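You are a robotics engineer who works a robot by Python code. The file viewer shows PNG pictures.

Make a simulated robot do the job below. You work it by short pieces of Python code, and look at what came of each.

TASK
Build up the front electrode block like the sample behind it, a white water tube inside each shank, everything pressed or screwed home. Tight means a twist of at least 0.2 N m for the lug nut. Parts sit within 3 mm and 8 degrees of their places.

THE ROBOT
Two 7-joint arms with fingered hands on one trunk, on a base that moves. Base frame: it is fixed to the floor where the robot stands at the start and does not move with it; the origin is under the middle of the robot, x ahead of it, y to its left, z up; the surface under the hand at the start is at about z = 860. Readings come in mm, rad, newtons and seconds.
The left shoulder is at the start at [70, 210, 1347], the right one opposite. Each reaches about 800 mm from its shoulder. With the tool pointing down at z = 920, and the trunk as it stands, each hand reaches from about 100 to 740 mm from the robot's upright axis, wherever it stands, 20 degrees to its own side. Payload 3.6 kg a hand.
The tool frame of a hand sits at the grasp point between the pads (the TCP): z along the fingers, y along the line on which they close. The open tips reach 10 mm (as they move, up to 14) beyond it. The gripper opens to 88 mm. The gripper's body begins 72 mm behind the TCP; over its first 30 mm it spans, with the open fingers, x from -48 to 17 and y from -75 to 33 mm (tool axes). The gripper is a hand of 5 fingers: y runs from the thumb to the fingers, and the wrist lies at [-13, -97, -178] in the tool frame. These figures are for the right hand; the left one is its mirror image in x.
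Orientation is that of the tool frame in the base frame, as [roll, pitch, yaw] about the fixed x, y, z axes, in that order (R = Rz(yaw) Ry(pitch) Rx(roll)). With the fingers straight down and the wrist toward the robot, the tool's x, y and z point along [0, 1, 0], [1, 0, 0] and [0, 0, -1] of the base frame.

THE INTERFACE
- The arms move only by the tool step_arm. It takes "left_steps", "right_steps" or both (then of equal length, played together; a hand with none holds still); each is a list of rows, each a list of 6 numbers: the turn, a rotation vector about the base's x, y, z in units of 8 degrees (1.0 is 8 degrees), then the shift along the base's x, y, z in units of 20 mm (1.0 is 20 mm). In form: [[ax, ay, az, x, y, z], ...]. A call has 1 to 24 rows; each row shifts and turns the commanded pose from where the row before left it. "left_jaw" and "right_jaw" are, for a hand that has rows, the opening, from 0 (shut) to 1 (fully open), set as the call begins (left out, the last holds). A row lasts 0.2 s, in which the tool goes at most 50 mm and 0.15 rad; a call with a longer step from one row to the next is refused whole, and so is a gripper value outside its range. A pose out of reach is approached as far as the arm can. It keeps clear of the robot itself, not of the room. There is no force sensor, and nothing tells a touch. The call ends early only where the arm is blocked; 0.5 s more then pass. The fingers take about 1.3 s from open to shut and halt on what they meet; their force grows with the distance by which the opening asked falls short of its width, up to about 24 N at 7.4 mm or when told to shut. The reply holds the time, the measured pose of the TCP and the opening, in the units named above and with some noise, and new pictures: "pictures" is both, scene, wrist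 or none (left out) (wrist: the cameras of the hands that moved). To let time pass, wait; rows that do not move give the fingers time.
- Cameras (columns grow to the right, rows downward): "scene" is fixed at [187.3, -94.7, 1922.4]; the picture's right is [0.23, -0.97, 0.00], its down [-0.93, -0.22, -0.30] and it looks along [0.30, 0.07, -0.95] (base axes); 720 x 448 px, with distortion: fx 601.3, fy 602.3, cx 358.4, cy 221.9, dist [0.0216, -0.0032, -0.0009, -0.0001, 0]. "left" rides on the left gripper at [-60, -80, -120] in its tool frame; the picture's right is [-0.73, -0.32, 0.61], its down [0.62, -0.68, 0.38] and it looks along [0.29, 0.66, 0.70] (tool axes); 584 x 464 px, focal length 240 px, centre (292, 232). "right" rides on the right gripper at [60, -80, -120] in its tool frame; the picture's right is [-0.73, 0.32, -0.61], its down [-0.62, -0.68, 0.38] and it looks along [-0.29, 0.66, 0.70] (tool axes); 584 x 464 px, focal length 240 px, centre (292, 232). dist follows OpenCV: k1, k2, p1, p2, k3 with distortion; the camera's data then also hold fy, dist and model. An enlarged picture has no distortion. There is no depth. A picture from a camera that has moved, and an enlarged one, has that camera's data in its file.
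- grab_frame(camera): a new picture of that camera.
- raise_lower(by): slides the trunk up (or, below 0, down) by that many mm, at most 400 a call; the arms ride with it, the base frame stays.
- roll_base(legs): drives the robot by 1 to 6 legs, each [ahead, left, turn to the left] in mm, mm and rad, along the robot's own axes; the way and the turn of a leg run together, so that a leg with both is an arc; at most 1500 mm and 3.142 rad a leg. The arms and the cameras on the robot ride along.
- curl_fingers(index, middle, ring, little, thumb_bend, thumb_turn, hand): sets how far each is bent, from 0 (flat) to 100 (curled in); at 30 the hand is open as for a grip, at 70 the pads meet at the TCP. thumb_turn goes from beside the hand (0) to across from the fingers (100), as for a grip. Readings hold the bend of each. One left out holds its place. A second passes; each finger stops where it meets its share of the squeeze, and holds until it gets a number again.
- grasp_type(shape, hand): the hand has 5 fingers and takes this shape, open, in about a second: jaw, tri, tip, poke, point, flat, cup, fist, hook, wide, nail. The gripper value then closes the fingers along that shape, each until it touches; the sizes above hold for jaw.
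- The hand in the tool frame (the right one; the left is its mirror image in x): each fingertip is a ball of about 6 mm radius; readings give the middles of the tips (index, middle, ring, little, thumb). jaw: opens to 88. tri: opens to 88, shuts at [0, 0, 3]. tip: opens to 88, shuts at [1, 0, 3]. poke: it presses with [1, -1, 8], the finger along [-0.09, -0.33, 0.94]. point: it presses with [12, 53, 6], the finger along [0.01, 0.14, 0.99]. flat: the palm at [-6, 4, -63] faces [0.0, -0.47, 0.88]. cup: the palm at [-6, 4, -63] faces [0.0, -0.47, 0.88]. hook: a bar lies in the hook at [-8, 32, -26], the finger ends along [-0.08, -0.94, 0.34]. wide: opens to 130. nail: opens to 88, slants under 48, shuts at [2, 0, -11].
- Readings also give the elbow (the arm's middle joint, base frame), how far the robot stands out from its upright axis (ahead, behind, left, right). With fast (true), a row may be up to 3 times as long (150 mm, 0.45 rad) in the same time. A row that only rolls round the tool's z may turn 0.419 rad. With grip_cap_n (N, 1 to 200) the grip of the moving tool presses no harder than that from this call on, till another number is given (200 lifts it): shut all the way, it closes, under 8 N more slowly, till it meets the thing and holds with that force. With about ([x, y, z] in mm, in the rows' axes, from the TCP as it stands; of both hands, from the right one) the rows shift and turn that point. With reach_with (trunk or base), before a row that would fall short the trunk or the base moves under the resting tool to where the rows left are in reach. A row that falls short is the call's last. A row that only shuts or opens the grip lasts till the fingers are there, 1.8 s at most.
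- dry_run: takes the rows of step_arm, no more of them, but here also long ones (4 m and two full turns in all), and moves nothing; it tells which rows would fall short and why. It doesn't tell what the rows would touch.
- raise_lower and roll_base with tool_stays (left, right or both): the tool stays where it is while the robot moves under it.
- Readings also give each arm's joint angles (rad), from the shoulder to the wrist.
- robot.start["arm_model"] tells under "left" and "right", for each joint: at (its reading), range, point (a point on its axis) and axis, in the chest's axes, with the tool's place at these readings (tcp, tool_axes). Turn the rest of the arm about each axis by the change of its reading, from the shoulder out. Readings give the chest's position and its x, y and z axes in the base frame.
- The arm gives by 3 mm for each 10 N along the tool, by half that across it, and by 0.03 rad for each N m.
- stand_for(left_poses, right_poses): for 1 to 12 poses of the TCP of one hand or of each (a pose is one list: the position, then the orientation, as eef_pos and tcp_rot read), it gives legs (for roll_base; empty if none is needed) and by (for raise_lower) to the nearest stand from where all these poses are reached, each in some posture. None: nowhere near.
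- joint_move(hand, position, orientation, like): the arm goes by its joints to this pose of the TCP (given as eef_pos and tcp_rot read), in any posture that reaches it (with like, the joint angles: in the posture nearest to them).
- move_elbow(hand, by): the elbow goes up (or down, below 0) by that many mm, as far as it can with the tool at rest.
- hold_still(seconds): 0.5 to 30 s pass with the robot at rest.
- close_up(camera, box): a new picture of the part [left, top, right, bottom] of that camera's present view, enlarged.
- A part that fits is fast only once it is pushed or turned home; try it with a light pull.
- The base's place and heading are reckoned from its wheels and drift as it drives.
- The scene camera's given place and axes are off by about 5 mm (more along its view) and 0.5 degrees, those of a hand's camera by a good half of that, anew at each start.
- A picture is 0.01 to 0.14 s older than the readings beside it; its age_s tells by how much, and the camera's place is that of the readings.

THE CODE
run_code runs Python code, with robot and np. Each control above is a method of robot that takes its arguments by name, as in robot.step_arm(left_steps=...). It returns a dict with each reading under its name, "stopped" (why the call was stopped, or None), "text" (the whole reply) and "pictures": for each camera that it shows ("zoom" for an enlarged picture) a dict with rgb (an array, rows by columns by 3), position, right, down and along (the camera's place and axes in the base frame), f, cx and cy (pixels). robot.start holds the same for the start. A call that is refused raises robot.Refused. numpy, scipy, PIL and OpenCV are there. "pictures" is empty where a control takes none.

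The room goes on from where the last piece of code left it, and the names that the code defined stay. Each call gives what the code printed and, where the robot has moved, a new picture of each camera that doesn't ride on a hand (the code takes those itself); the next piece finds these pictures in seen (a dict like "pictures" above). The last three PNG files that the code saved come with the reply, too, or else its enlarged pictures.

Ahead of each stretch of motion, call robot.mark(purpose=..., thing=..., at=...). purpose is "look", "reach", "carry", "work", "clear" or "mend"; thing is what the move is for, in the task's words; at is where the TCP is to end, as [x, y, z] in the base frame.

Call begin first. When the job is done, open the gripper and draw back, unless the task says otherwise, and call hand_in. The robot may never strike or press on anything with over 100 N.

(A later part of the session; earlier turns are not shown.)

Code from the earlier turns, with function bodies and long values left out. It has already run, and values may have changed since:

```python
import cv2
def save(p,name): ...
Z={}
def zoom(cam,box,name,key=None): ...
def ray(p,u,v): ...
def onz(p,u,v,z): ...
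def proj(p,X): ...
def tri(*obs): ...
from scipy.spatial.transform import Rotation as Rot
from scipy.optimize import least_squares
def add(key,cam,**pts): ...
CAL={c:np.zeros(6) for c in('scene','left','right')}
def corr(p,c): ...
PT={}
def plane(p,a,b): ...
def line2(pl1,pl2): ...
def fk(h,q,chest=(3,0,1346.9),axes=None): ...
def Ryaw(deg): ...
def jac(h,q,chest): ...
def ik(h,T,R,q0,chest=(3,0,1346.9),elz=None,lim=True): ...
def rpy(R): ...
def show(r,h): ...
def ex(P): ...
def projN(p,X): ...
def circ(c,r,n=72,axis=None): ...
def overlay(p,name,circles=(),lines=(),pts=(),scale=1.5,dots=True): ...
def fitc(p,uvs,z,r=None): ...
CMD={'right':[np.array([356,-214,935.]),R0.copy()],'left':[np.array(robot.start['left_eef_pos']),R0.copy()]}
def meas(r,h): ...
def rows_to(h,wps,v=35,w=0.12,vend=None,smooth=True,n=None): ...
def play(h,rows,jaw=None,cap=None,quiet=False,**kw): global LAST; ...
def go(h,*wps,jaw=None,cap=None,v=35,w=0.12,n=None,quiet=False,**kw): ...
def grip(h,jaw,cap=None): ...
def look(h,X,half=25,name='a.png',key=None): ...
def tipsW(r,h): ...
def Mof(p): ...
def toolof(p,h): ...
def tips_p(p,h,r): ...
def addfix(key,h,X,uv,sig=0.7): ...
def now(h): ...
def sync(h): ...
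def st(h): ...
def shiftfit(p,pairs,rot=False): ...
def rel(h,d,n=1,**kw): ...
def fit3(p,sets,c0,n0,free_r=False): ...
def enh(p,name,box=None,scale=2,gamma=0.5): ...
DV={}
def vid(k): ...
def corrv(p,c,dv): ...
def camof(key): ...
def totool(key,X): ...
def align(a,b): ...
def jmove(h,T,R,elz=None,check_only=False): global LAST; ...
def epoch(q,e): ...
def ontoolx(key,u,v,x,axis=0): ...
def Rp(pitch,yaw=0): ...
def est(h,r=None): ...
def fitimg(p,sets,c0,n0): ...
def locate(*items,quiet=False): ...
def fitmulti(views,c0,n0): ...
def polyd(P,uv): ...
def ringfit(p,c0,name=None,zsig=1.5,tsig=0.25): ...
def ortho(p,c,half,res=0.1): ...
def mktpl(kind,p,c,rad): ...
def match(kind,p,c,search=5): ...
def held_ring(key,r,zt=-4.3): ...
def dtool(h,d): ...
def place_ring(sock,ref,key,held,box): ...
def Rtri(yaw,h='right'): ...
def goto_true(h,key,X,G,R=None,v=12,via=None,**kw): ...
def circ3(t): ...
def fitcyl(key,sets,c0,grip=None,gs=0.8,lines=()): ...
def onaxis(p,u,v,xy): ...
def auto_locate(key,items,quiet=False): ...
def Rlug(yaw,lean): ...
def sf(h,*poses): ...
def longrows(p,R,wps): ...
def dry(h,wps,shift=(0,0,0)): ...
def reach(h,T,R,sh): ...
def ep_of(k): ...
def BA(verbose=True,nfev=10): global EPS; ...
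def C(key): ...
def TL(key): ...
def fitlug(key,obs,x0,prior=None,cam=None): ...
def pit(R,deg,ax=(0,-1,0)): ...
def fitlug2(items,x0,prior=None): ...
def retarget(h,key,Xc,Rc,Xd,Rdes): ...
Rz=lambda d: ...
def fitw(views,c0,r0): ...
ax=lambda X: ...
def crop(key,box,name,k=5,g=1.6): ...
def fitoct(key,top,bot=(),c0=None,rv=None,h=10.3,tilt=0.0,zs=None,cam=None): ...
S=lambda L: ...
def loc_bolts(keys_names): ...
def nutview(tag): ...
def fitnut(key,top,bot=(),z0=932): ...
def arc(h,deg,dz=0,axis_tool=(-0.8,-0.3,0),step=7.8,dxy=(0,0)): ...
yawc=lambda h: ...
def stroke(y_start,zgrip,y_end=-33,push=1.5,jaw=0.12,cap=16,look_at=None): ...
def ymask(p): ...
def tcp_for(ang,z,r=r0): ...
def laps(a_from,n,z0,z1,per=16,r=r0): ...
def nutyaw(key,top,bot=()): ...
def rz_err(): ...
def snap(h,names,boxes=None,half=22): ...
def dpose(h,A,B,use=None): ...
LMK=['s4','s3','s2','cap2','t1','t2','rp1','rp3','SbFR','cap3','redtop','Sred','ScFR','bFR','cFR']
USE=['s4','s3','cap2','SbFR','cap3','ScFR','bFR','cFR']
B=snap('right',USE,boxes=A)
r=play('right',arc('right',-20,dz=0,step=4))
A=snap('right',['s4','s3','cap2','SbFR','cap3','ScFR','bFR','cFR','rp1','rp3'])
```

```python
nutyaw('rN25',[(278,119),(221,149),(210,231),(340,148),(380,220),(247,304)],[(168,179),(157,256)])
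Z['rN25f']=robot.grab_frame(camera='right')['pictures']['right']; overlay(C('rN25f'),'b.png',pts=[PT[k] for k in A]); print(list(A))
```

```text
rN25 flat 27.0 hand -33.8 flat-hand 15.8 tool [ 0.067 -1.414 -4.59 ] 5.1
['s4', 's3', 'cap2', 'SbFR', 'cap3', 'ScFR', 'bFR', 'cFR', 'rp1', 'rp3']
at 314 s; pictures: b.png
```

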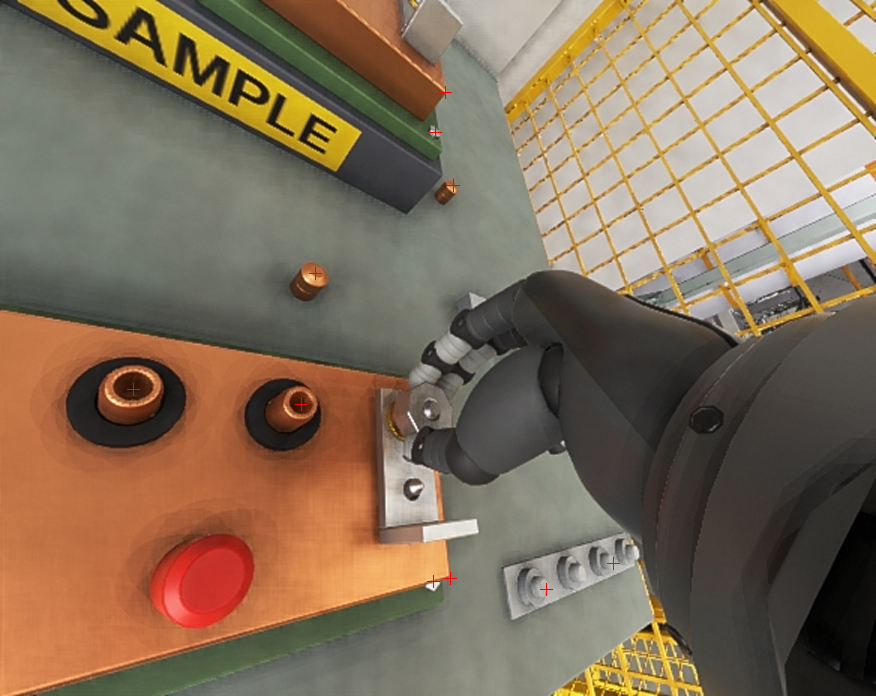

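```python
r=play('right',arc('right',-5,dz=0,step=3)); print(r['right_fingertips'],r['right_bend'],rz_err())
look('right',(448.5,-98,925),half=35,name='a.png',key='rN26')
A=snap('right',['s4','s3','cap2','SbFR','cap3','ScFR','bFR','cFR','rp1','rp3'])
robot.mark(purpose='clear',thing='lug nut',at=[470,-120,965])
r=grip('right',0.36,200)
B=snap('right',list(A),boxes=A)
dpose('right',A,B); print(rz_err())
look('right',(448.5,-98,925),half=35,name='b.png',key='rN27')
```

```text
right cmd [450.249 -97.575 920.2  ] meas [448.6 -99.5 922.4] err [-1.649 -1.925  2.2  ] rot err [0.004 0.1   0.059] w 13.2 elb [79.3, -86.7, 1055.5] t 314.6
[[8.7, 13.1, 3.0], [-5.1, 13.3, 3.0], [-21.5, -4.7, -55.2], [-30.4, -4.8, -59.7], [-2.1, -16.1, 1.6]] [63.0, 63.0, 100.0, 100.0, 60.0, 100.0] [-0.006  0.105  0.151]
right cmd [450.249 -97.575 920.2  ] meas [450.6 -96.8 923.6] err [0.351 0.775 3.4  ] rot err [-0.032  0.055 -0.111] w 31.7 elb [78.7, -87.6, 1052.7] t 316.1
  tips [[6.7, 21.9, 3.7], [-7.3, 22.1, 3.3], [-21.1, -5.7, -48.2], [-31.5, -7.2, -52.8], [-0.5, -23.6, 2.4]]
rot deg [-0.008 -0.025 -0.271] +- [0.029 0.016 0.011] shift [0.945 1.988 0.642] n ['s4', 's3', 'cap2', 'SbFR', 'cap3', 'ScFR', 'bFR', 'cFR', 'rp1', 'rp3'] res 1.06
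[-0.012 -0.001 -0.138]
at 316 s; pictures: scene, a.png, b.png
```

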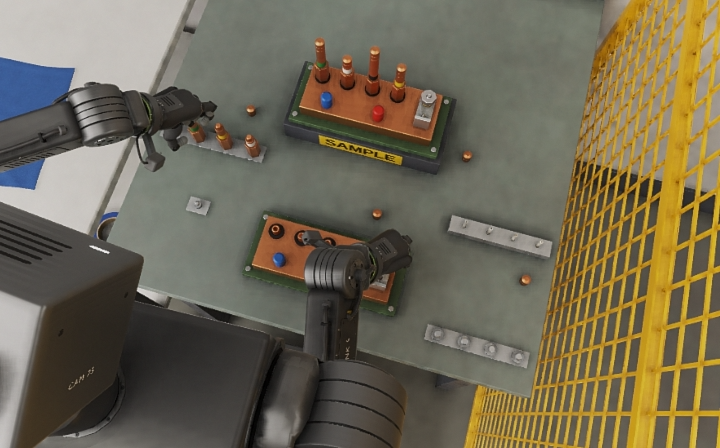

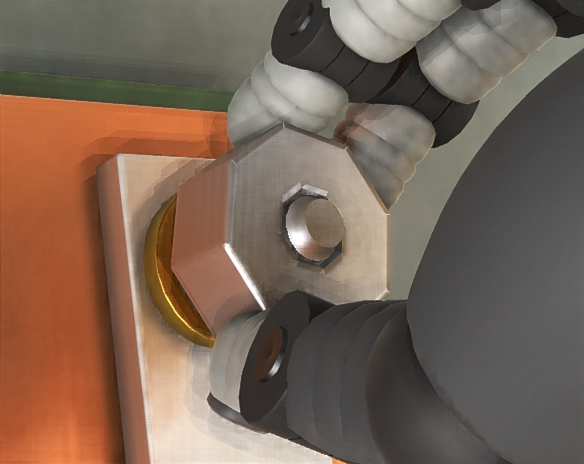

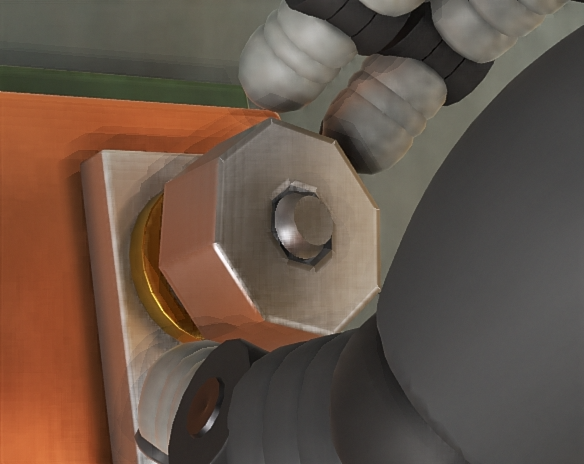

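```python
nutyaw('rN27',[(272,117),(218,158),(214,244),(334,140),(379,209),(380,288),(334,334),(262,319)],[(165,187),(161,267)])
Rt=Rtri(-25)
print(dry('right',[((452,-100,950),Rtri(-36)),((530,-205,950),Rt),((550.7,-224.6,925),Rt),((550.7,-224.6,898),Rt),((550.7,-224.6,950),Rt),((500,-60,985),Rtri(0)),((456.6,97.9,975),Rtri(25)),((456.6,97.9,935),Rtri(25))]))
r=go('right',CMD['right'][0]+[0,0,22],v=14,quiet=True)
robot.mark(purpose='reach',thing='white water tube',at=[550.7,-224.6,899])
r=go('right',((470,-125,955),Rtri(-34)),((535,-208,945),Rt),((550.9,-224.2,922),Rt),v=32,jaw=0.25,cap=12)
print(r['right_fingertips'],r['stands out'])
look('right',PT['t1']-[0,0,12],half=32,name='a.png',key='rT0')
look('scene',(448.5,-98,930),half=36,name='b.png',key='sN28')
Z['rT0f']=robot.grab_frame(camera='right')['pictures']['right']; overlay(C('rT0f'),'c.png',pts=[PT[k] for k in ['t1','t2','t3','t4','cap3','cap4','rk1','stud']])
```

```text
rN27 flat 28.6 hand -39.1 flat-hand -22.3 tool [-0.718  0.016 -3.329] 2.2
['every row is in reach']
right cmd [ 550.9 -224.2  922. ] meas [ 551.1 -226.7  927.3] err [ 0.2 -2.5  5.3] rot err [-0.346 -0.192 -0.323] w 22.2 elb [165.8, -176.1, 1049.7] t 319.0
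[[7.2, 17.7, 3.1], [-8.3, 16.8, 2.8], [-20.4, -6.5, -46.5], [-31.3, -7.5, -52.0], [-0.2, -16.9, 2.7]] [503.0, 267.0, 511.0, 386.0]
at 319 s; pictures: scene, a.png, b.png, c.png
```

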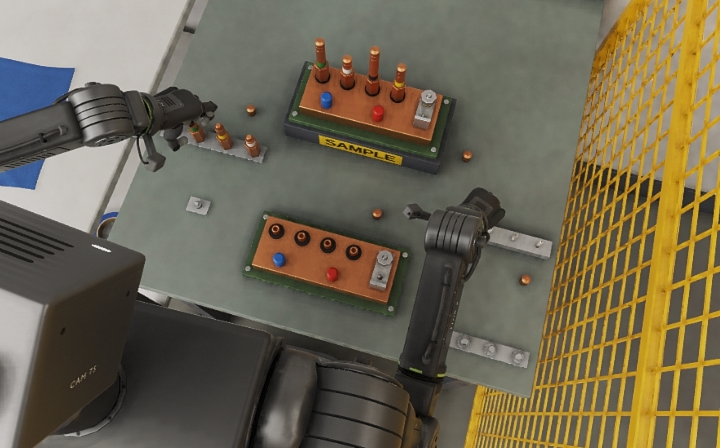

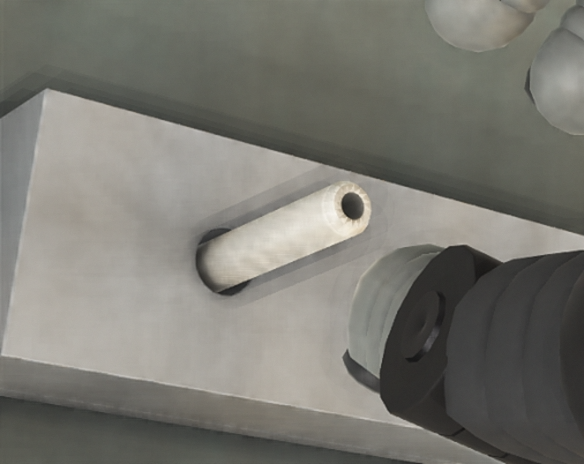

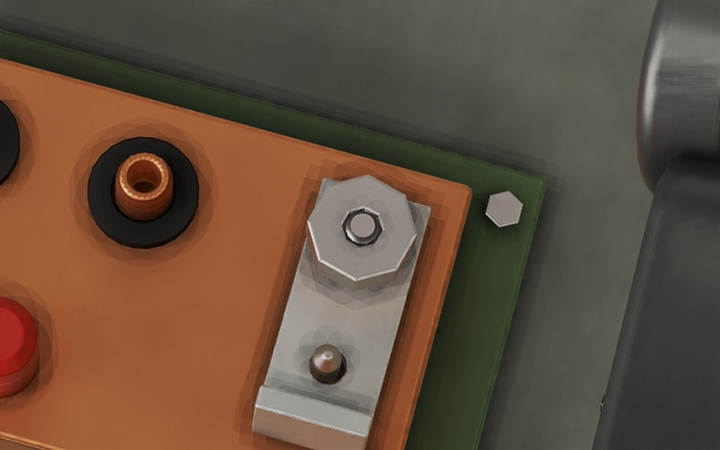

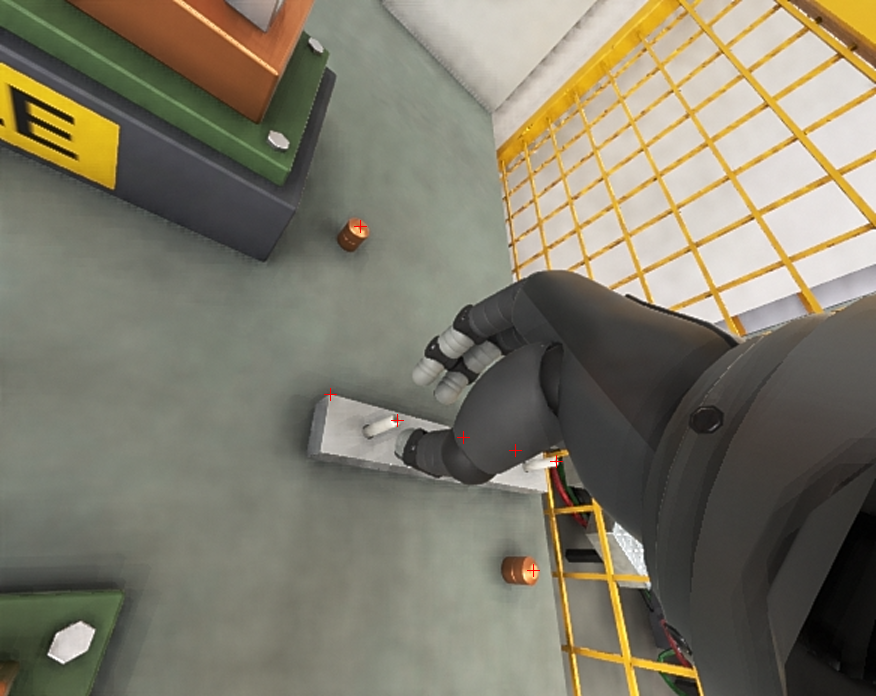

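```python
look('right',PT['bBR'],half=20,name='b.png',key='rT0b')
p=C('rT0b'); X,s=match('bolt',p,PT['bBR']); print(X,s)
locate(('rT0',{'rk1':(47,89),'t1':(352,206)}),('rT0b',{'bBR':proj(p,X)}))
p=C('rT0'); Tt=onz(p,352,206,PT['t1'][2]); print(Tt,PT['t1'])
print(fitcyl('rT0',[([(352,194),(364,206),(352,219),(341,206)],1.5,0)],Tt,lines=[([(260,214),(310,192),(270,273),(330,246)],3.0)]))
o,d=ray(p,260,214); o2,d2=ray(p,270,273)
for uv in [(260,214),(310,192),(270,273),(330,246)]:
    o,d=ray(p,*uv); m=np.cross(d,[0,0,1]); m/=np.linalg.norm(m); print(round((o-Tt)@m,2),end=' ')
GTB=np.array([-0.4,0.3,3.0])
r=goto_true('right','rT0',Tt-[0,0,8.5],GTB,v=12,jaw=0.2)
print(r['right_fingertips'])
look('right',PT['t1']-[0,0,12],half=32,name='a.png',key='rT1')
```

```text
[ 475.181 -131.182  876.12 ] 0.7293202877044678
view shift [-0.175 -0.393  0.216] max res 0.7 TCP [ 550.303 -226.36   926.246]
[ 550.793 -223.914  905.202] [ 550.815 -224.056  905.202]
(array([ 548.817, -220.275,  910.603]), array([ 0.052, -0.099,  0.994]), np.float64(1.6568525152284341))
-3.3 -3.19 3.17 2.97 right cmd [ 551.257 -221.119  895.427] meas [ 549.6 -220.6  900.1] err [-1.657  0.519  4.673] rot err [-0.346 -0.192 -0.323] w 18.4 elb [160.4, -165.7, 1045.9] t 320.4
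[[6.8, 14.8, 3.3], [-6.7, 15.3, 3.3], [-20.4, -6.5, -46.5], [-31.3, -7.5, -52.0], [-0.2, -15.3, 1.4]]
at 320 s; pictures: scene, b.png, a.png
```

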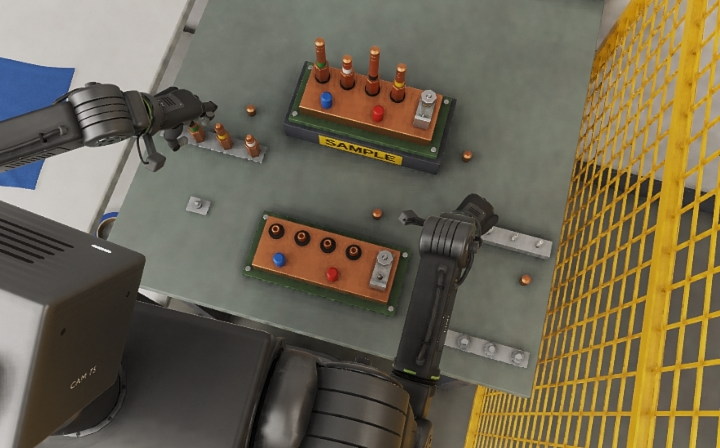

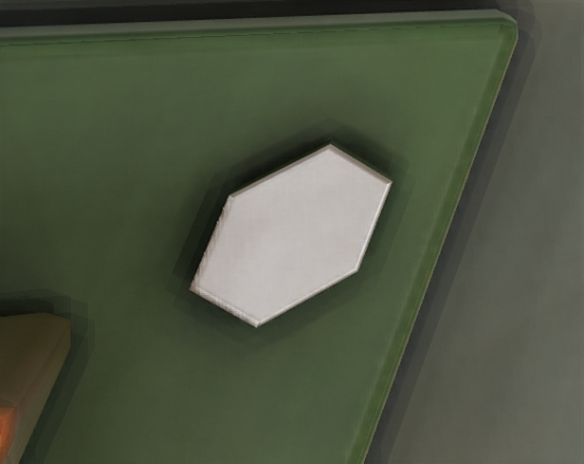

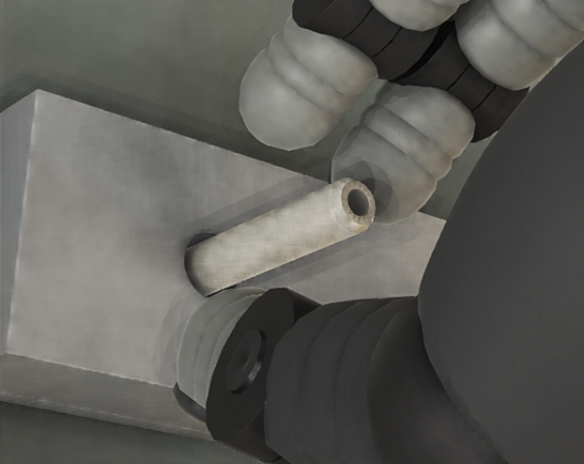

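```python
locate(('rT1',{'rk1':(38,89),'t1':(359,202)}))
Tt=onz(C('rT1'),359,202,PT['t1'][2]); g=totool('rT1',Tt-[0,0,8.5]); print(g)
r=goto_true('right','rT1',Tt-[0,0,8.5],GTB,n=1)
look('right',PT['t1']-[0,0,12],half=32,name='a.png',key='rT2')
```

```text
view shift [-0.416 -0.551  0.14 ] max res 0.1 TCP [ 548.715 -222.079  898.876]
[-0.79  2.68  2.3 ]
right cmd [ 553.236 -222.46   896.224] meas [ 550.8 -220.2  899.9] err [-2.436  2.26   3.676] rot err [-0.245 -0.112 -0.327] w 17.5 elb [161.7, -167.5, 1045.7] t 320.9
at 321 s; pictures: scene, a.png
```

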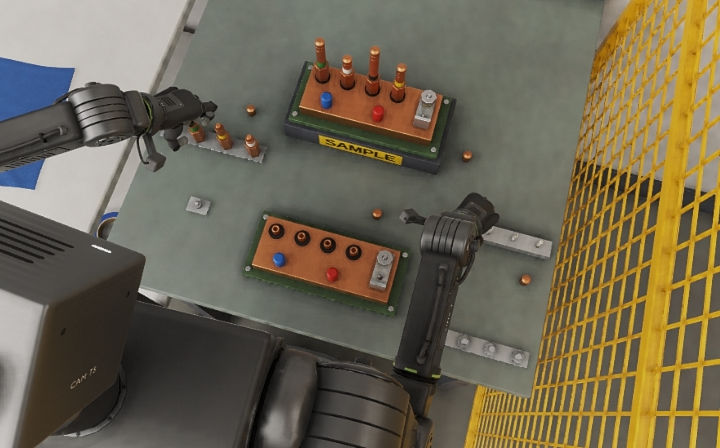

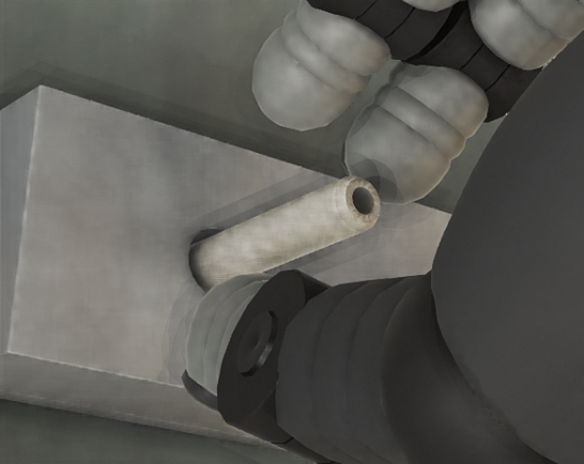

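```python
locate(('rT2',{'rk1':(41,84),'t1':(363,201)}))
Tt=onz(C('rT2'),363,201,PT['t1'][2]); print(totool('rT2',Tt-[0,0,8.5]))
r=grip('right',0.0,6); print(r['right_width'])
look('right',PT['t1']-[0,0,12],half=32,name='a.png',key='rT3')
```

```text
view shift [-0.338 -0.648 -0.355] max res 0.7 TCP [ 550.509 -222.722  899.668]
[-1.009  0.674  3.035]
right cmd [ 553.236 -222.46   896.224] meas [ 550.5 -220.2  900.4] err [-2.736  2.26   4.176] rot err [-0.373 -0.115 -0.382] w 0.1 elb [161.7, -167.5, 1045.7] t 322.3
  tips [[7.0, 0.3, 2.8], [-6.7, 2.1, 1.8], [-21.4, -5.9, -49.5], [-30.2, -6.8, -54.2], [0.3, -3.3, 1.9]]
0.1
at 322 s; pictures: scene, a.png
```

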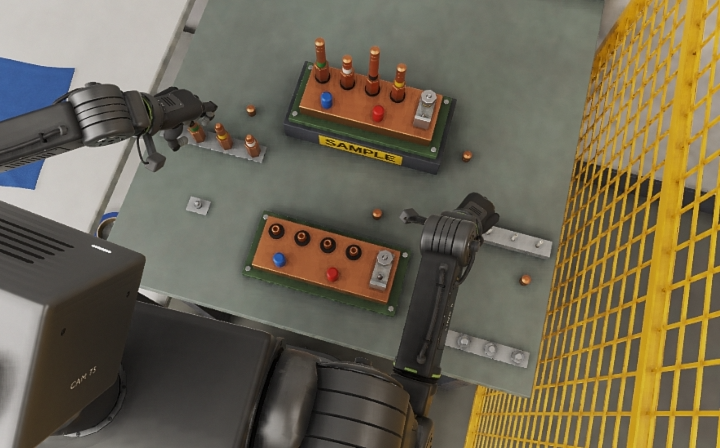

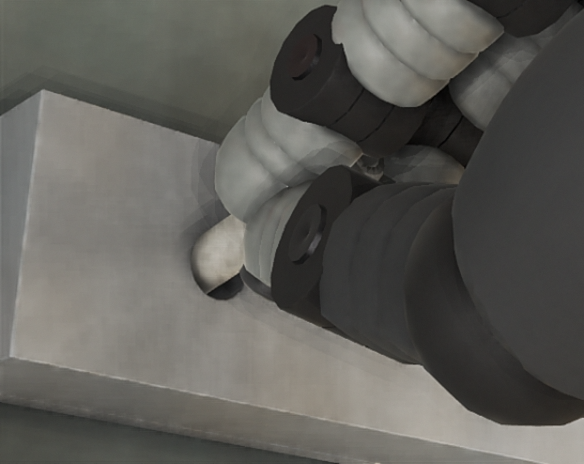

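```python
robot.mark(purpose='carry',thing='white water tube',at=[456.6,97.9,938])
r=rel('right',(0,0,28),n=4,cap=4); print(r['right_fingertips'])
look('right',PT['t1']+[0,0,8],half=32,name='a.png',key='rT4')
look('scene',PT['t1']+[0,0,8],half=36,name='b.png',key='sT4')
```

```text
right cmd [ 553.236 -222.46   924.224] meas [ 549.7 -222.7  927.2] err [-3.536 -0.24   2.976] rot err [-0.141 -0.162  0.188] w 0.1 elb [168.9, -172.6, 1047.7] t 323.7
[[7.3, 1.5, 3.3], [-8.1, -0.3, 1.9], [-21.2, -3.9, -52.5], [-31.0, -6.8, -58.4], [0.2, -1.6, 1.5]]
at 324 s; pictures: scene, a.png, b.png
```

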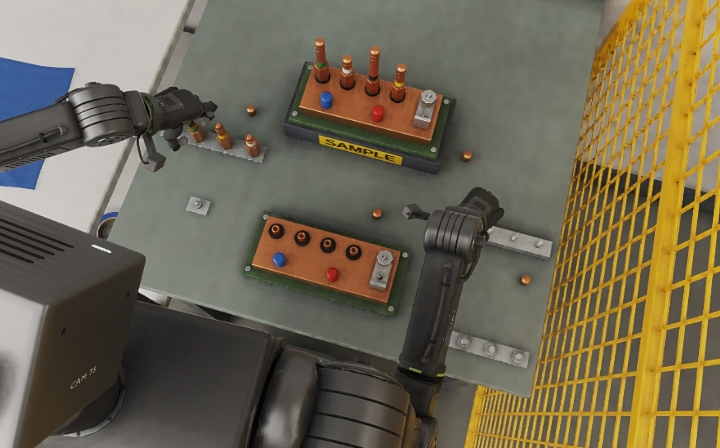

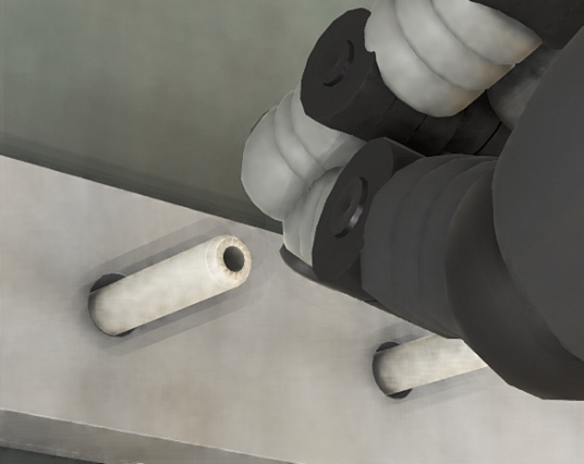

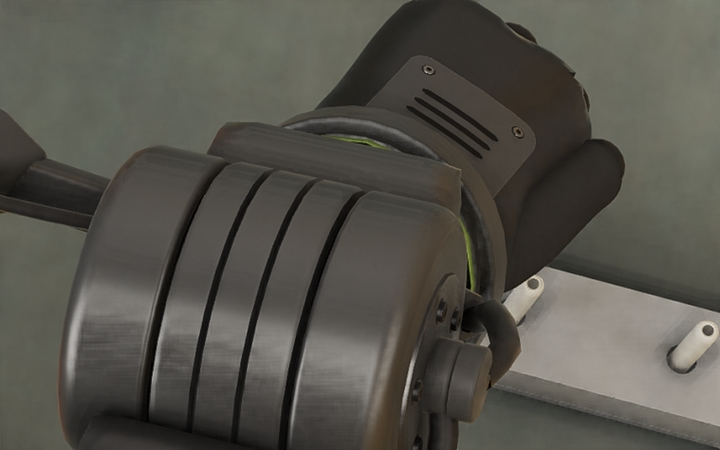

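```python
robot.mark(purpose='mend',thing='white water tube',at=[550.7,-224,899])
r=grip('right',0.2,12)
r=rel('right',(0.3,-0.3,-28),n=4); print(r['right_fingertips'])
look('right',PT['t1']-[0,0,12],half=32,name='a.png',key='rT5')
```

```text
right cmd [ 553.236 -222.46   924.224] meas [ 549.6 -222.7  927. ] err [-3.636 -0.24   2.776] rot err [-0.273 -0.037  0.071] w 15.8 elb [168.9, -172.6, 1047.7] t 324.8
  tips [[7.5, 14.4, 2.8], [-7.6, 14.4, 3.0], [-20.8, -6.3, -47.2], [-30.6, -7.4, -51.7], [0.0, -16.0, 3.7]]
right cmd [ 553.536 -222.76   896.224] meas [ 550.9 -222.7  900.7] err [-2.636  0.06   4.476] rot err [-0.273 -0.037  0.071] w 15.9 elb [165.0, -168.6, 1047.0] t 326.0
[[7.5, 14.4, 2.8], [-7.6, 14.4, 3.0], [-21.2, -5.7, -46.5], [-30.4, -6.2, -51.9], [0.0, -16.0, 3.7]]
at 326 s; pictures: scene, a.png
```

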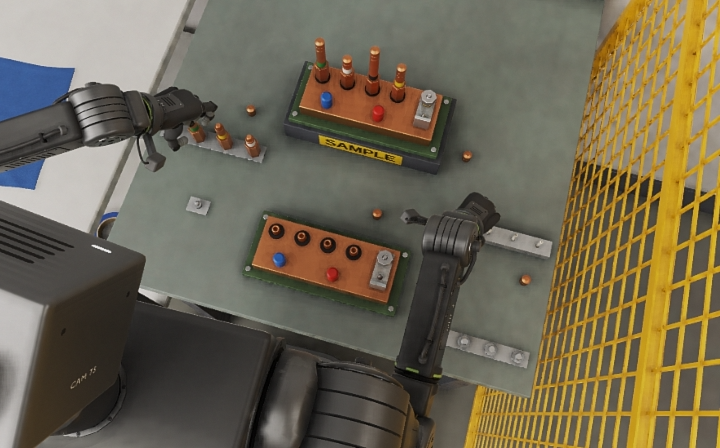

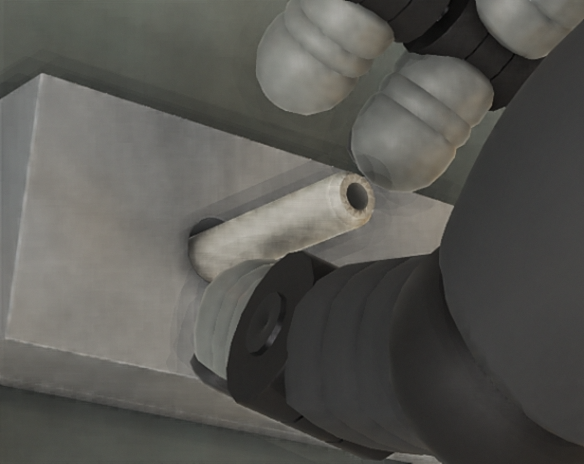

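```python
locate(('rT5',{'rk1':(43,73),'t1':(357,196)}))
Tt=onz(C('rT5'),357,196,PT['t1'][2]); g=totool('rT5',Tt-[0,0,8.5]); print(g)
GTB=np.array([-0.2,1.3,3.0])
if np.linalg.norm(g-GTB)>0.9: r=goto_true('right','rT5',Tt-[0,0,8.5],GTB,n=1,jaw=0.02,cap=3)
r=grip('right',0.02,3); print(r['right_width'])
look('right',PT['t1']-[0,0,12],half=32,name='a.png',key='rT6')
```

```text
view shift [-1.305 -0.274  0.433] max res 2.3 TCP [ 551.562 -224.075  900.152]
[-0.057 -1.26   3.415]
right cmd [ 551.285 -221.589  895.724] meas [ 550.1 -221.9  899.9] err [-1.185 -0.311  4.176] rot err [-0.273 -0.037  0.071] w 5.0 elb [162.1, -171.2, 1046.2] t 326.7
right cmd [ 551.285 -221.589  895.724] meas [ 550.1 -221.9  899.9] err [-1.185 -0.311  4.176] rot err [-0.273 -0.037  0.071] w 4.0 elb [162.1, -171.2, 1046.2] t 327.5
  tips [[8.4, 7.1, 2.9], [-6.8, 5.5, 1.6], [-20.5, -6.6, -49.2], [-30.8, -5.8, -55.4], [-0.5, -5.6, 1.8]]
4.0
at 327 s; pictures: scene, a.png
```

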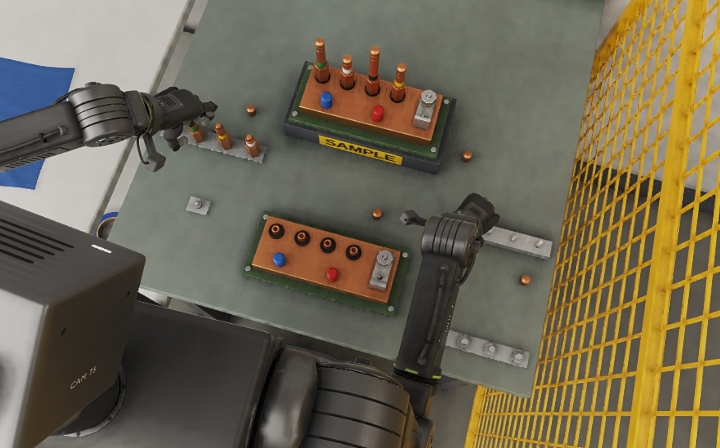

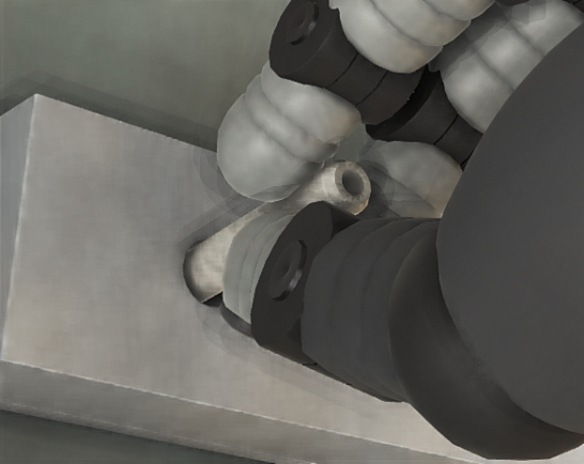

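```python
robot.mark(purpose='carry',thing='white water tube',at=[456.6,97.9,938])
r=rel('right',(0,0,28),n=4); print(r['right_fingertips'])
look('right',PT['t1']+[0,0,10],half=32,name='a.png',key='rT7')
```

```text
right cmd [ 551.285 -221.589  923.724] meas [ 550.7 -220.8  928. ] err [-0.585  0.789  4.276] rot err [-0.245 -0.113  0.131] w 3.3 elb [164.2, -171.4, 1045.3] t 328.7
[[8.4, 7.1, 2.9], [-7.7, 4.9, 3.1], [-20.8, -5.3, -51.1], [-30.0, -6.4, -55.7], [-0.5, -5.6, 1.8]]
at 329 s; pictures: scene, a.png
```

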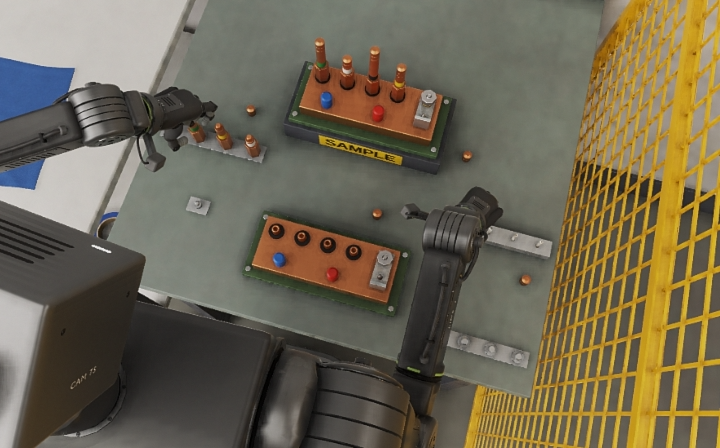

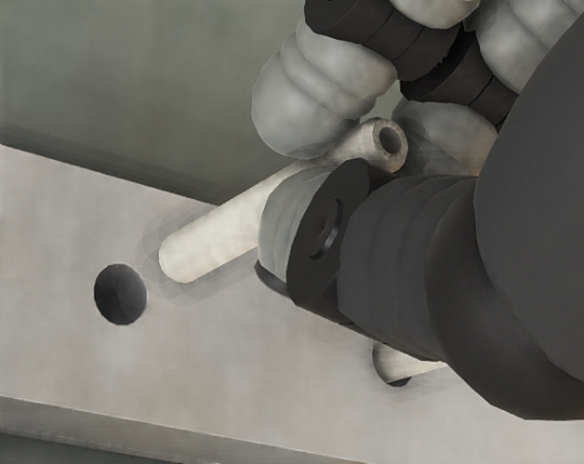

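```python
locate(('rT6',{'rk1':(35,94)}))
p6=C('rT6'); top6=onz(p6,352,182,905.2); hole=onz(C('rT5'),213,247,878.5)
p7=C('rT7'); h7=onz(p7,120.5,294,878.5); print('hole',h7,PT['t1'],'top6',top6,totool('rT6',top6))
T6,R6=TL('rT6'); T7,R7=TL('rT7')
d6=top6-np.array([*PT['t1'][:2],878.5]); d6/=np.linalg.norm(d6); print('axis',d6,R6.T@d6)
print('top in 7',proj(p7,T7+R7@totool('rT6',top6)))
for L in (38,40,42,44): print(L,proj(p7,T7+R7@totool('rT6',top6-L*d6)))
crop('rT7',(130,90,440,310),'a.png',3,1.3)
```

```text
view shift [ 0.559 -0.865  0.736] max res 0.2 TCP [ 549.853 -223.376  898.845]
hole [ 552.768 -224.122  878.5  ] [ 550.815 -224.056  905.202] top6 [ 553.789 -223.534  905.2  ] [ 1.254  3.839 -6.292]
axis [0.111 0.019 0.994] [ 0.024  0.124 -0.992]
top in 7 [388.318 139.257]
38 [188.945 266.13 ]
40 [179.847 271.919]
42 [170.87  277.632]
44 [162.011 283.269]
at 329 s; pictures: a.png
```

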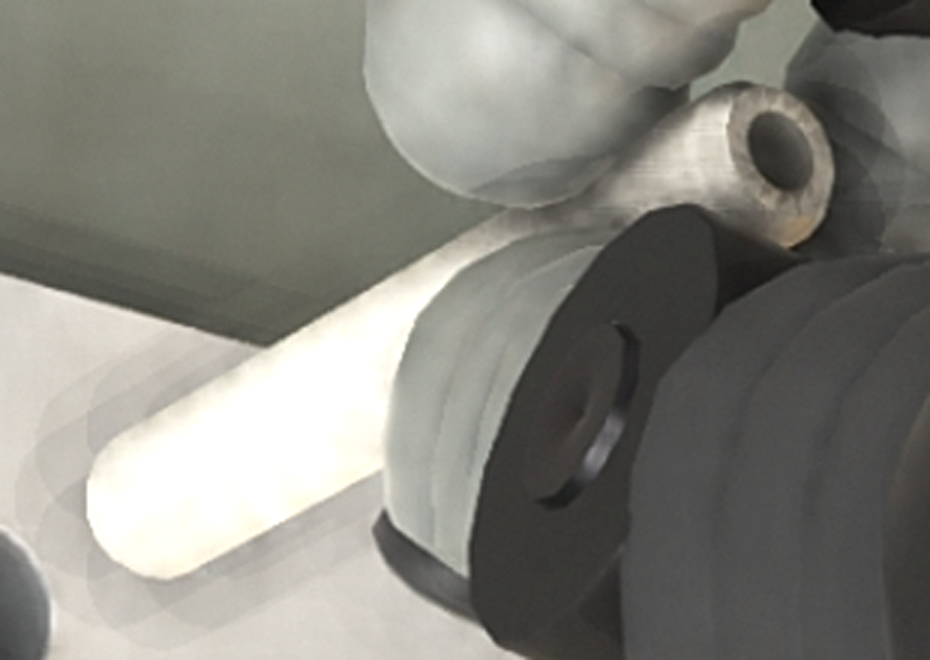

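```python
def fittube(key,top,bot,sides=(),L=40.0,gp=(0.6,2.8,2.5),gs=0.6,zt=-6.3,zs=1.0):
    """top,bot: pixel centres of the ends; sides: silhouette pixels"""
    p=C(key); T,R=TL(key)
    def f(x):
        a=x[:3]; n=np.array([x[3],x[4],1.]); n/=np.linalg.norm(n); b=a-L*n; e=[]
        if top is not None: e+=list((proj(p,a)-top)/1.5)
        if bot is not None: e+=list((proj(p,b)-bot)/2.5)
        for uv in sides:
            o,d=ray(p,*uv); m=np.cross(d,n); m/=np.linalg.norm(m); e.append((abs((o-a)@m)-3.1)/0.2)
        g=T+R@np.array(gp)-a; e+=list((g-n*(g@n))/gs); e.append(((R.T@(a-T))[2]-zt)/zs)
        return np.array(e+[x[3]/0.3,x[4]/0.3])
    s=least_squares(f,[*(T+R@np.array([gp[0],gp[1],zt])),0,0],x_scale=[1,1,1,.03,.03]); x=s.x
    n=np.array([x[3],x[4],1.]); n/=np.linalg.norm(n); a=x[:3]; b=a-L*n
    print('tube top',a,'bottom',b,'tilt',np.degrees(n[:2]),'tool top',R.T@(a-T),'tool bot',R.T@(b-T),'res',np.abs(s.fun).max().round(1)); return a,b,n
a,b,n=fittube('rT7',(390,140),(178,258),sides=[(180,226),(250,187),(205,274),(250,250)])
bt=totool('rT7',b); nt=TL('rT7')[1].T@n
def upright(R,nt):
    n=R@nt; ax=np.cross(n,[0,0,1.]); return Rot.from_rotvec(ax/np.linalg.norm(ax)*np.arcsin(np.linalg.norm(ax))).as_matrix()@R
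Rd=upright(Rtri(15),nt); tgt=PT['s1']+[0,0,9]-Rd@bt-np.array([-0.5,0,3.5])
wp=[(CMD['right'][0]+[0,8,25],Rt),((520,-100,972),Rtri(-10)),((480,70,972),Rd),(tgt+[0,0,6],Rd),(tgt,Rd)]
print(dry('right',wp))
r=go('right',*wp,v=34); print(r['right_fingertips'])
look('right',PT['s1']+[0,0,24],half=36,name='a.png',key='rT8')
look('scene',PT['s1']+[0,0,10],half=36,name='b.png',key='sT8')
Z['rT8f']=robot.grab_frame(camera='right')['pictures']['right']; overlay(C('rT8f'),'c.png',pts=[PT[k] for k in ['s1','s2','bBL','bFL','cFL','bluetop','wpeg']])
```

```text
tube top [ 556.091 -222.483  933.351] bottom [ 553.497 -222.871  893.437] tilt [3.717 0.555] tool top [ 1.02   3.853 -6.327] tool bot [ 1.226  0.268 33.511] res 0.7
['every row is in reach']
right cmd [454.79   96.445 958.155] meas [449.6  96.7 959.9] err [-5.19   0.255  1.745] rot err [-0.104 -0.019 -0.209] w 3.3 elb [124.9, -123.6, 1044.3] t 331.6
[[8.4, 7.1, 2.9], [-7.7, 4.9, 3.1], [-20.8, -5.3, -51.1], [-30.0, -6.4, -55.7], [-0.5, -5.6, 1.8]]
at 332 s; pictures: scene, a.png, b.png, c.png
```

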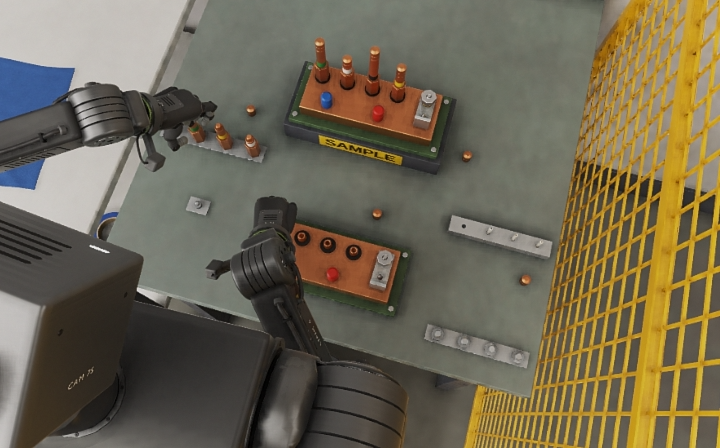

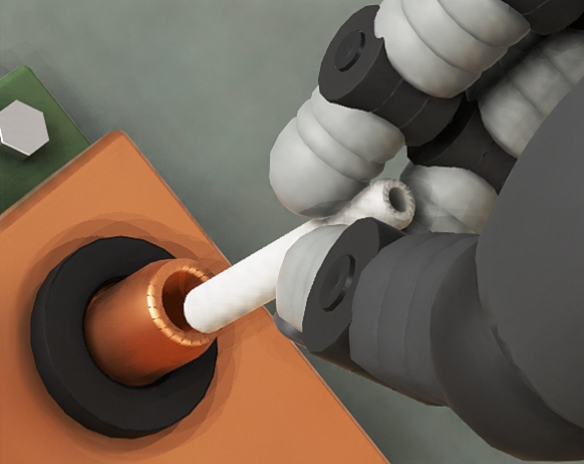

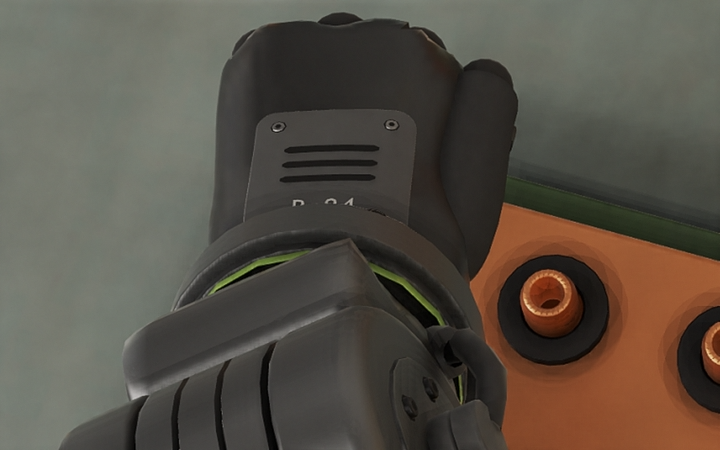

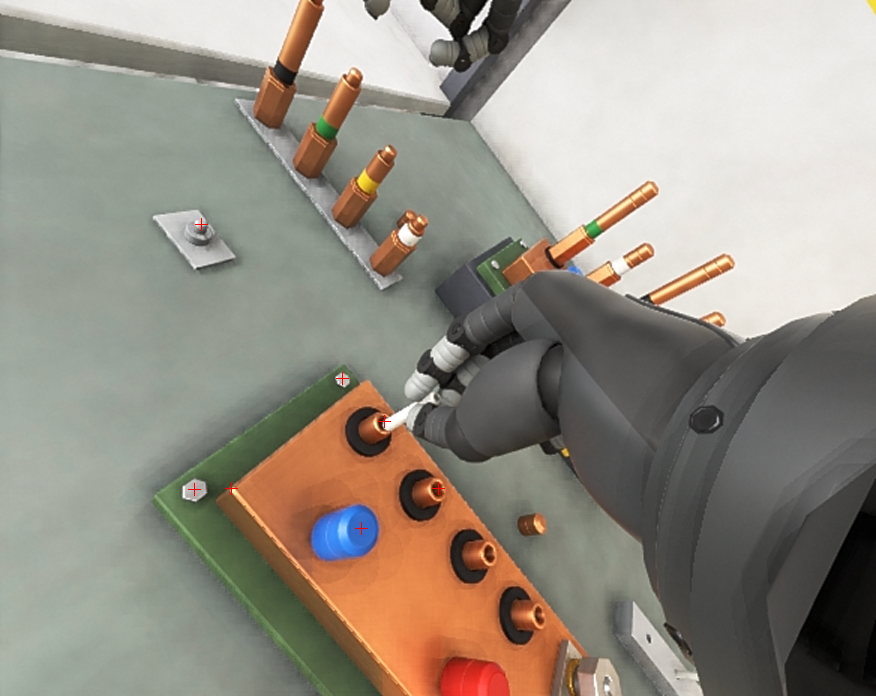

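```python
import os
def loc_auto(tag,items,h='right',half=20):
    ks=[]
    for kind,n in items:
        k=h[0]+tag+'_'+n; look(h,PT[n],half=half,name='x.png',key=k); ks.append((k,kind,n))
    os.remove('x.png'); DV.pop(vid(ks[0][0]),None); it=[]; sc=[]
    for k,kind,n in ks:
        p=C(k); X,s=match(kind,p,PT[n],search=6); sc.append((n,round(s,2),(X-PT[n])[:2].round(1).tolist()))
        if s>0.55: it.append((k,{n:proj(p,X)}))
    print(sc); locate(*it)
loc_auto('T8',[('boss','s2'),('boss','s3'),('bolt','bFL'),('bolt','bBL')])
a,b,n=fittube('rT8',(396.5,198.5),(203,310),sides=[(215,276),(280,238),(230,323),(270,302)])
print(PT['s1'],fitc(C('rT8'),[(147,295),(157,268),(185,259),(210,273),(157,325),(182,345),(208,343)],919.0))
overlay(C('rT8'),'a.png',circles=[(PT['s1'],6),(a,3.1,n),(b,3.1,n)])
```

```text
[('s2', 0.74, [-0.6, -0.1]), ('s3', 0.7, [-0.4, 0.4]), ('bFL', 0.91, [-0.4, -0.1]), ('bBL', 0.92, [-0.7, -0.4])]
view shift [0.223 0.162 0.513] max res 1.5 TCP [450.374  95.27  958.716]
tube top [453.315  97.388 965.336] bottom [453.54   96.847 925.341] tilt [-0.322  0.775] tool top [ 1.249  3.971 -6.296] tool bot [ 0.93   0.438 33.546] res 1.1
[457.18   98.304 919.297] (array([457.145,  97.962,   6.06 ]), np.float64(0.0791996678878304))
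at 332 s; pictures: a.png
```

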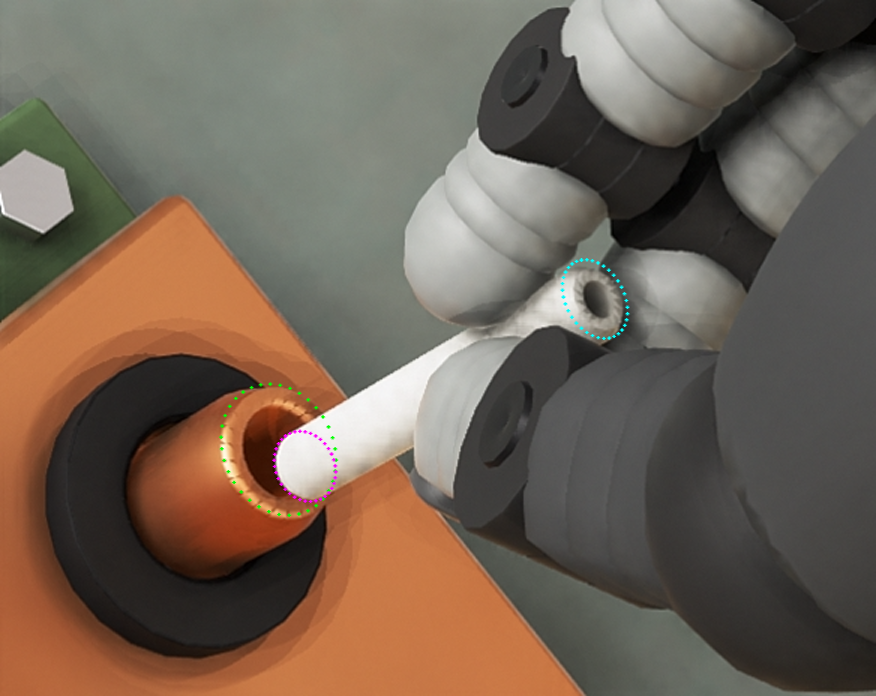

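```python
r=rel('right',(3.7,1.2,-4),n=2)
look('right',PT['s1']+[0,0,20],half=36,name='a.png',key='rT9')
loc_auto('T9',[('boss','s2'),('bolt','bFL'),('bolt','bBL')])
bt=totool('rT8',b); at=totool('rT8',a); T,R=TL('rT9'); print(T+R@bt,T+R@at)
overlay(C('rT9'),'a.png',circles=[(PT['s1'],6),(T+R@at,3.1),(T+R@bt,3.1)])
```

```text
right cmd [458.49   97.645 954.155] meas [454.9  97.  957.2] err [-3.59  -0.645  3.045] rot err [-0.16  -0.033 -0.209] w 3.3 elb [132.5, -120.6, 1042.4] t 332.3
[('s2', 0.76, [-1.1, -0.5]), ('bFL', 0.9, [-0.8, -0.5]), ('bBL', 0.93, [-1.1, -0.9])]
view shift [0.762 0.654 0.386] max res 1.0 TCP [456.49   96.702 955.892]
[459.629  98.288 922.515] [459.439  98.815 962.511]
at 332 s; pictures: scene, a.png
```

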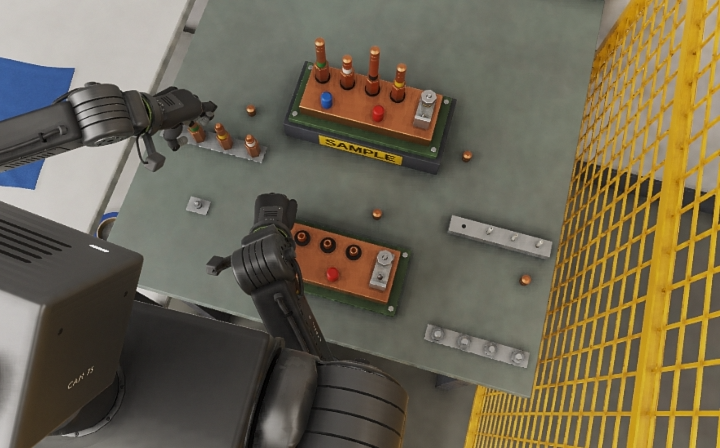

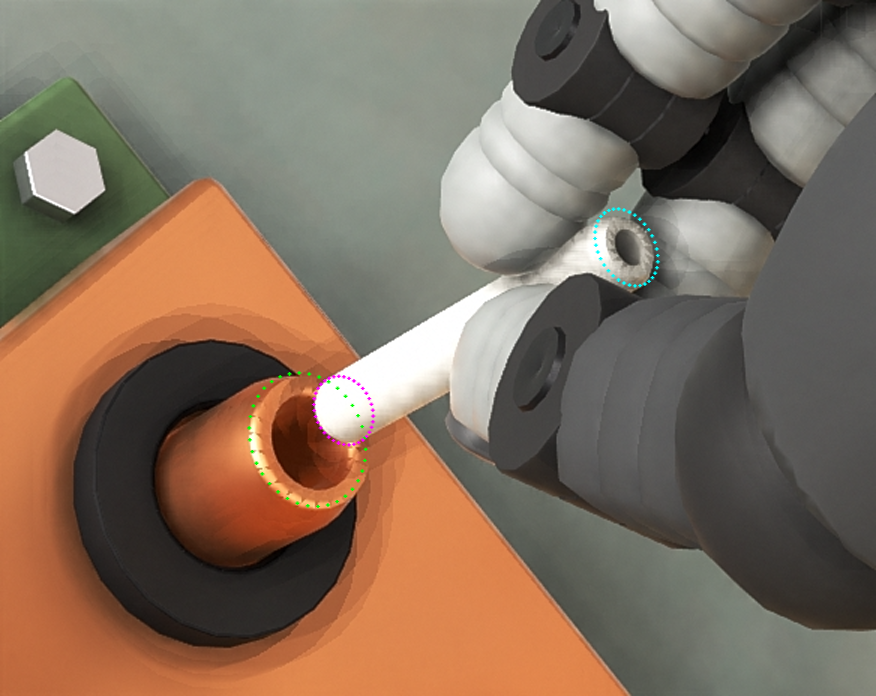

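```python
p0=CMD['right'][0].copy()
r=play('right',rows_to('right',[p0+[-2.3,-0.1,-1]],n=1)+rows_to('right',[p0+[-2.3,-0.1,-2]],n=1)+rows_to('right',[p0+[-2.3,-0.1,-7]],n=2))
look('right',PT['s1']+[0,0,16],half=36,name='a.png',key='rT10')
loc_auto('T10',[('boss','s2'),('bolt','bFL'),('bolt','bBL')])
T,R=TL('rT10'); print(T+R@bt,T+R@at)
overlay(C('rT10'),'a.png',circles=[(PT['s1'],6),(T+R@at,3.1),(T+R@bt,3.1)])
```

```text
right cmd [456.19   97.545 947.155] meas [453.8  97.8 950. ] err [-2.39   0.255  2.845] rot err [-0.104 -0.019 -0.209] w 3.3 elb [129.8, -121.9, 1043.6] t 333.4
[('s2', 0.74, [-1.2, 0.3]), ('bFL', 0.9, [-0.9, 0.3]), ('bBL', 0.92, [-1.0, -0.1])]
view shift [ 0.865 -0.144  0.284] max res 1.0 TCP [455.78   97.109 949.152]
[459.005  98.7   915.783] [458.712  99.22  955.779]
at 333 s; pictures: scene, a.png
```

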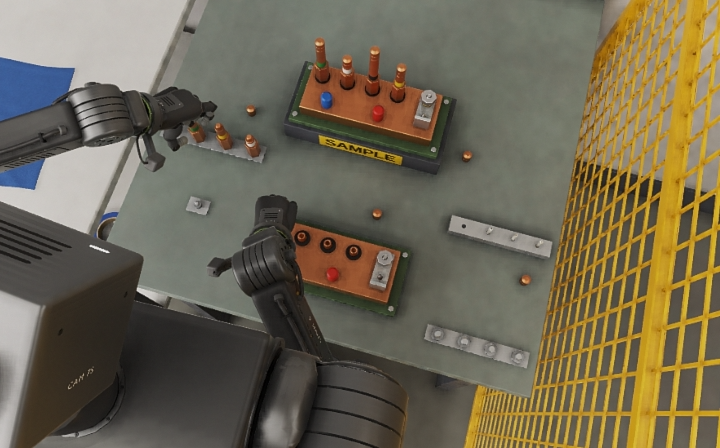

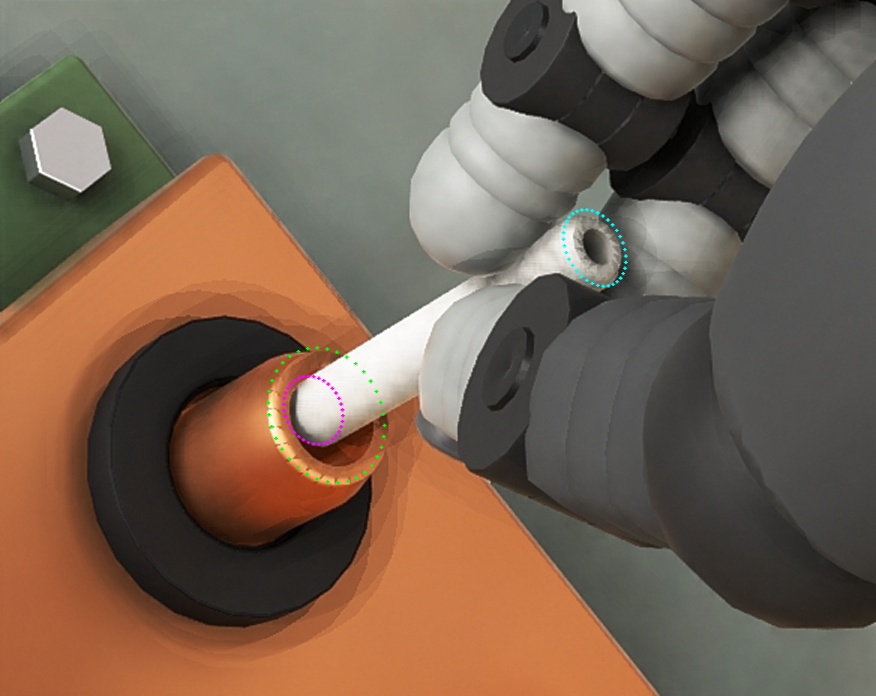

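```python
p0=CMD['right'][0].copy()
r=play('right',rows_to('right',[p0+[-1.6,-0.3,-1]],n=1)+rows_to('right',[p0+[-1.6,-0.3,-13]],n=4,smooth=False)); print(r['right_fingertips'])
look('right',PT['s1']+[0,0,10],half=36,name='a.png',key='rT11')
loc_auto('T11',[('boss','s2'),('bolt','bFL'),('bolt','bBL')])
T,R=TL('rT11'); print(T+R@bt,T+R@at)
overlay(C('rT11'),'a.png',circles=[(PT['s1'],6),(T+R@at,3.1),(T+R@bt,3.1)])
```

```text
right cmd [454.59   97.245 934.155] meas [453.3  97.1 936.6] err [-1.29  -0.145  2.445] rot err [-0.104 -0.019 -0.209] w 3.3 elb [123.1, -126.1, 1043.4] t 334.9
[[8.4, 7.1, 2.9], [-7.7, 4.9, 3.1], [-20.8, -5.3, -51.1], [-30.0, -6.4, -55.7], [-0.5, -5.6, 1.8]]
[('s2', 0.72, [-3.7, 2.5]), ('bFL', 0.88, [-2.6, 1.9]), ('bBL', 0.91, [-3.4, 1.4])]
view shift [ 2.324 -1.669  1.412] max res 1.4 TCP [454.817  96.876 936.643]
[457.98   98.506 903.271] [457.762  98.978 943.267]
at 335 s; pictures: scene, a.png
```

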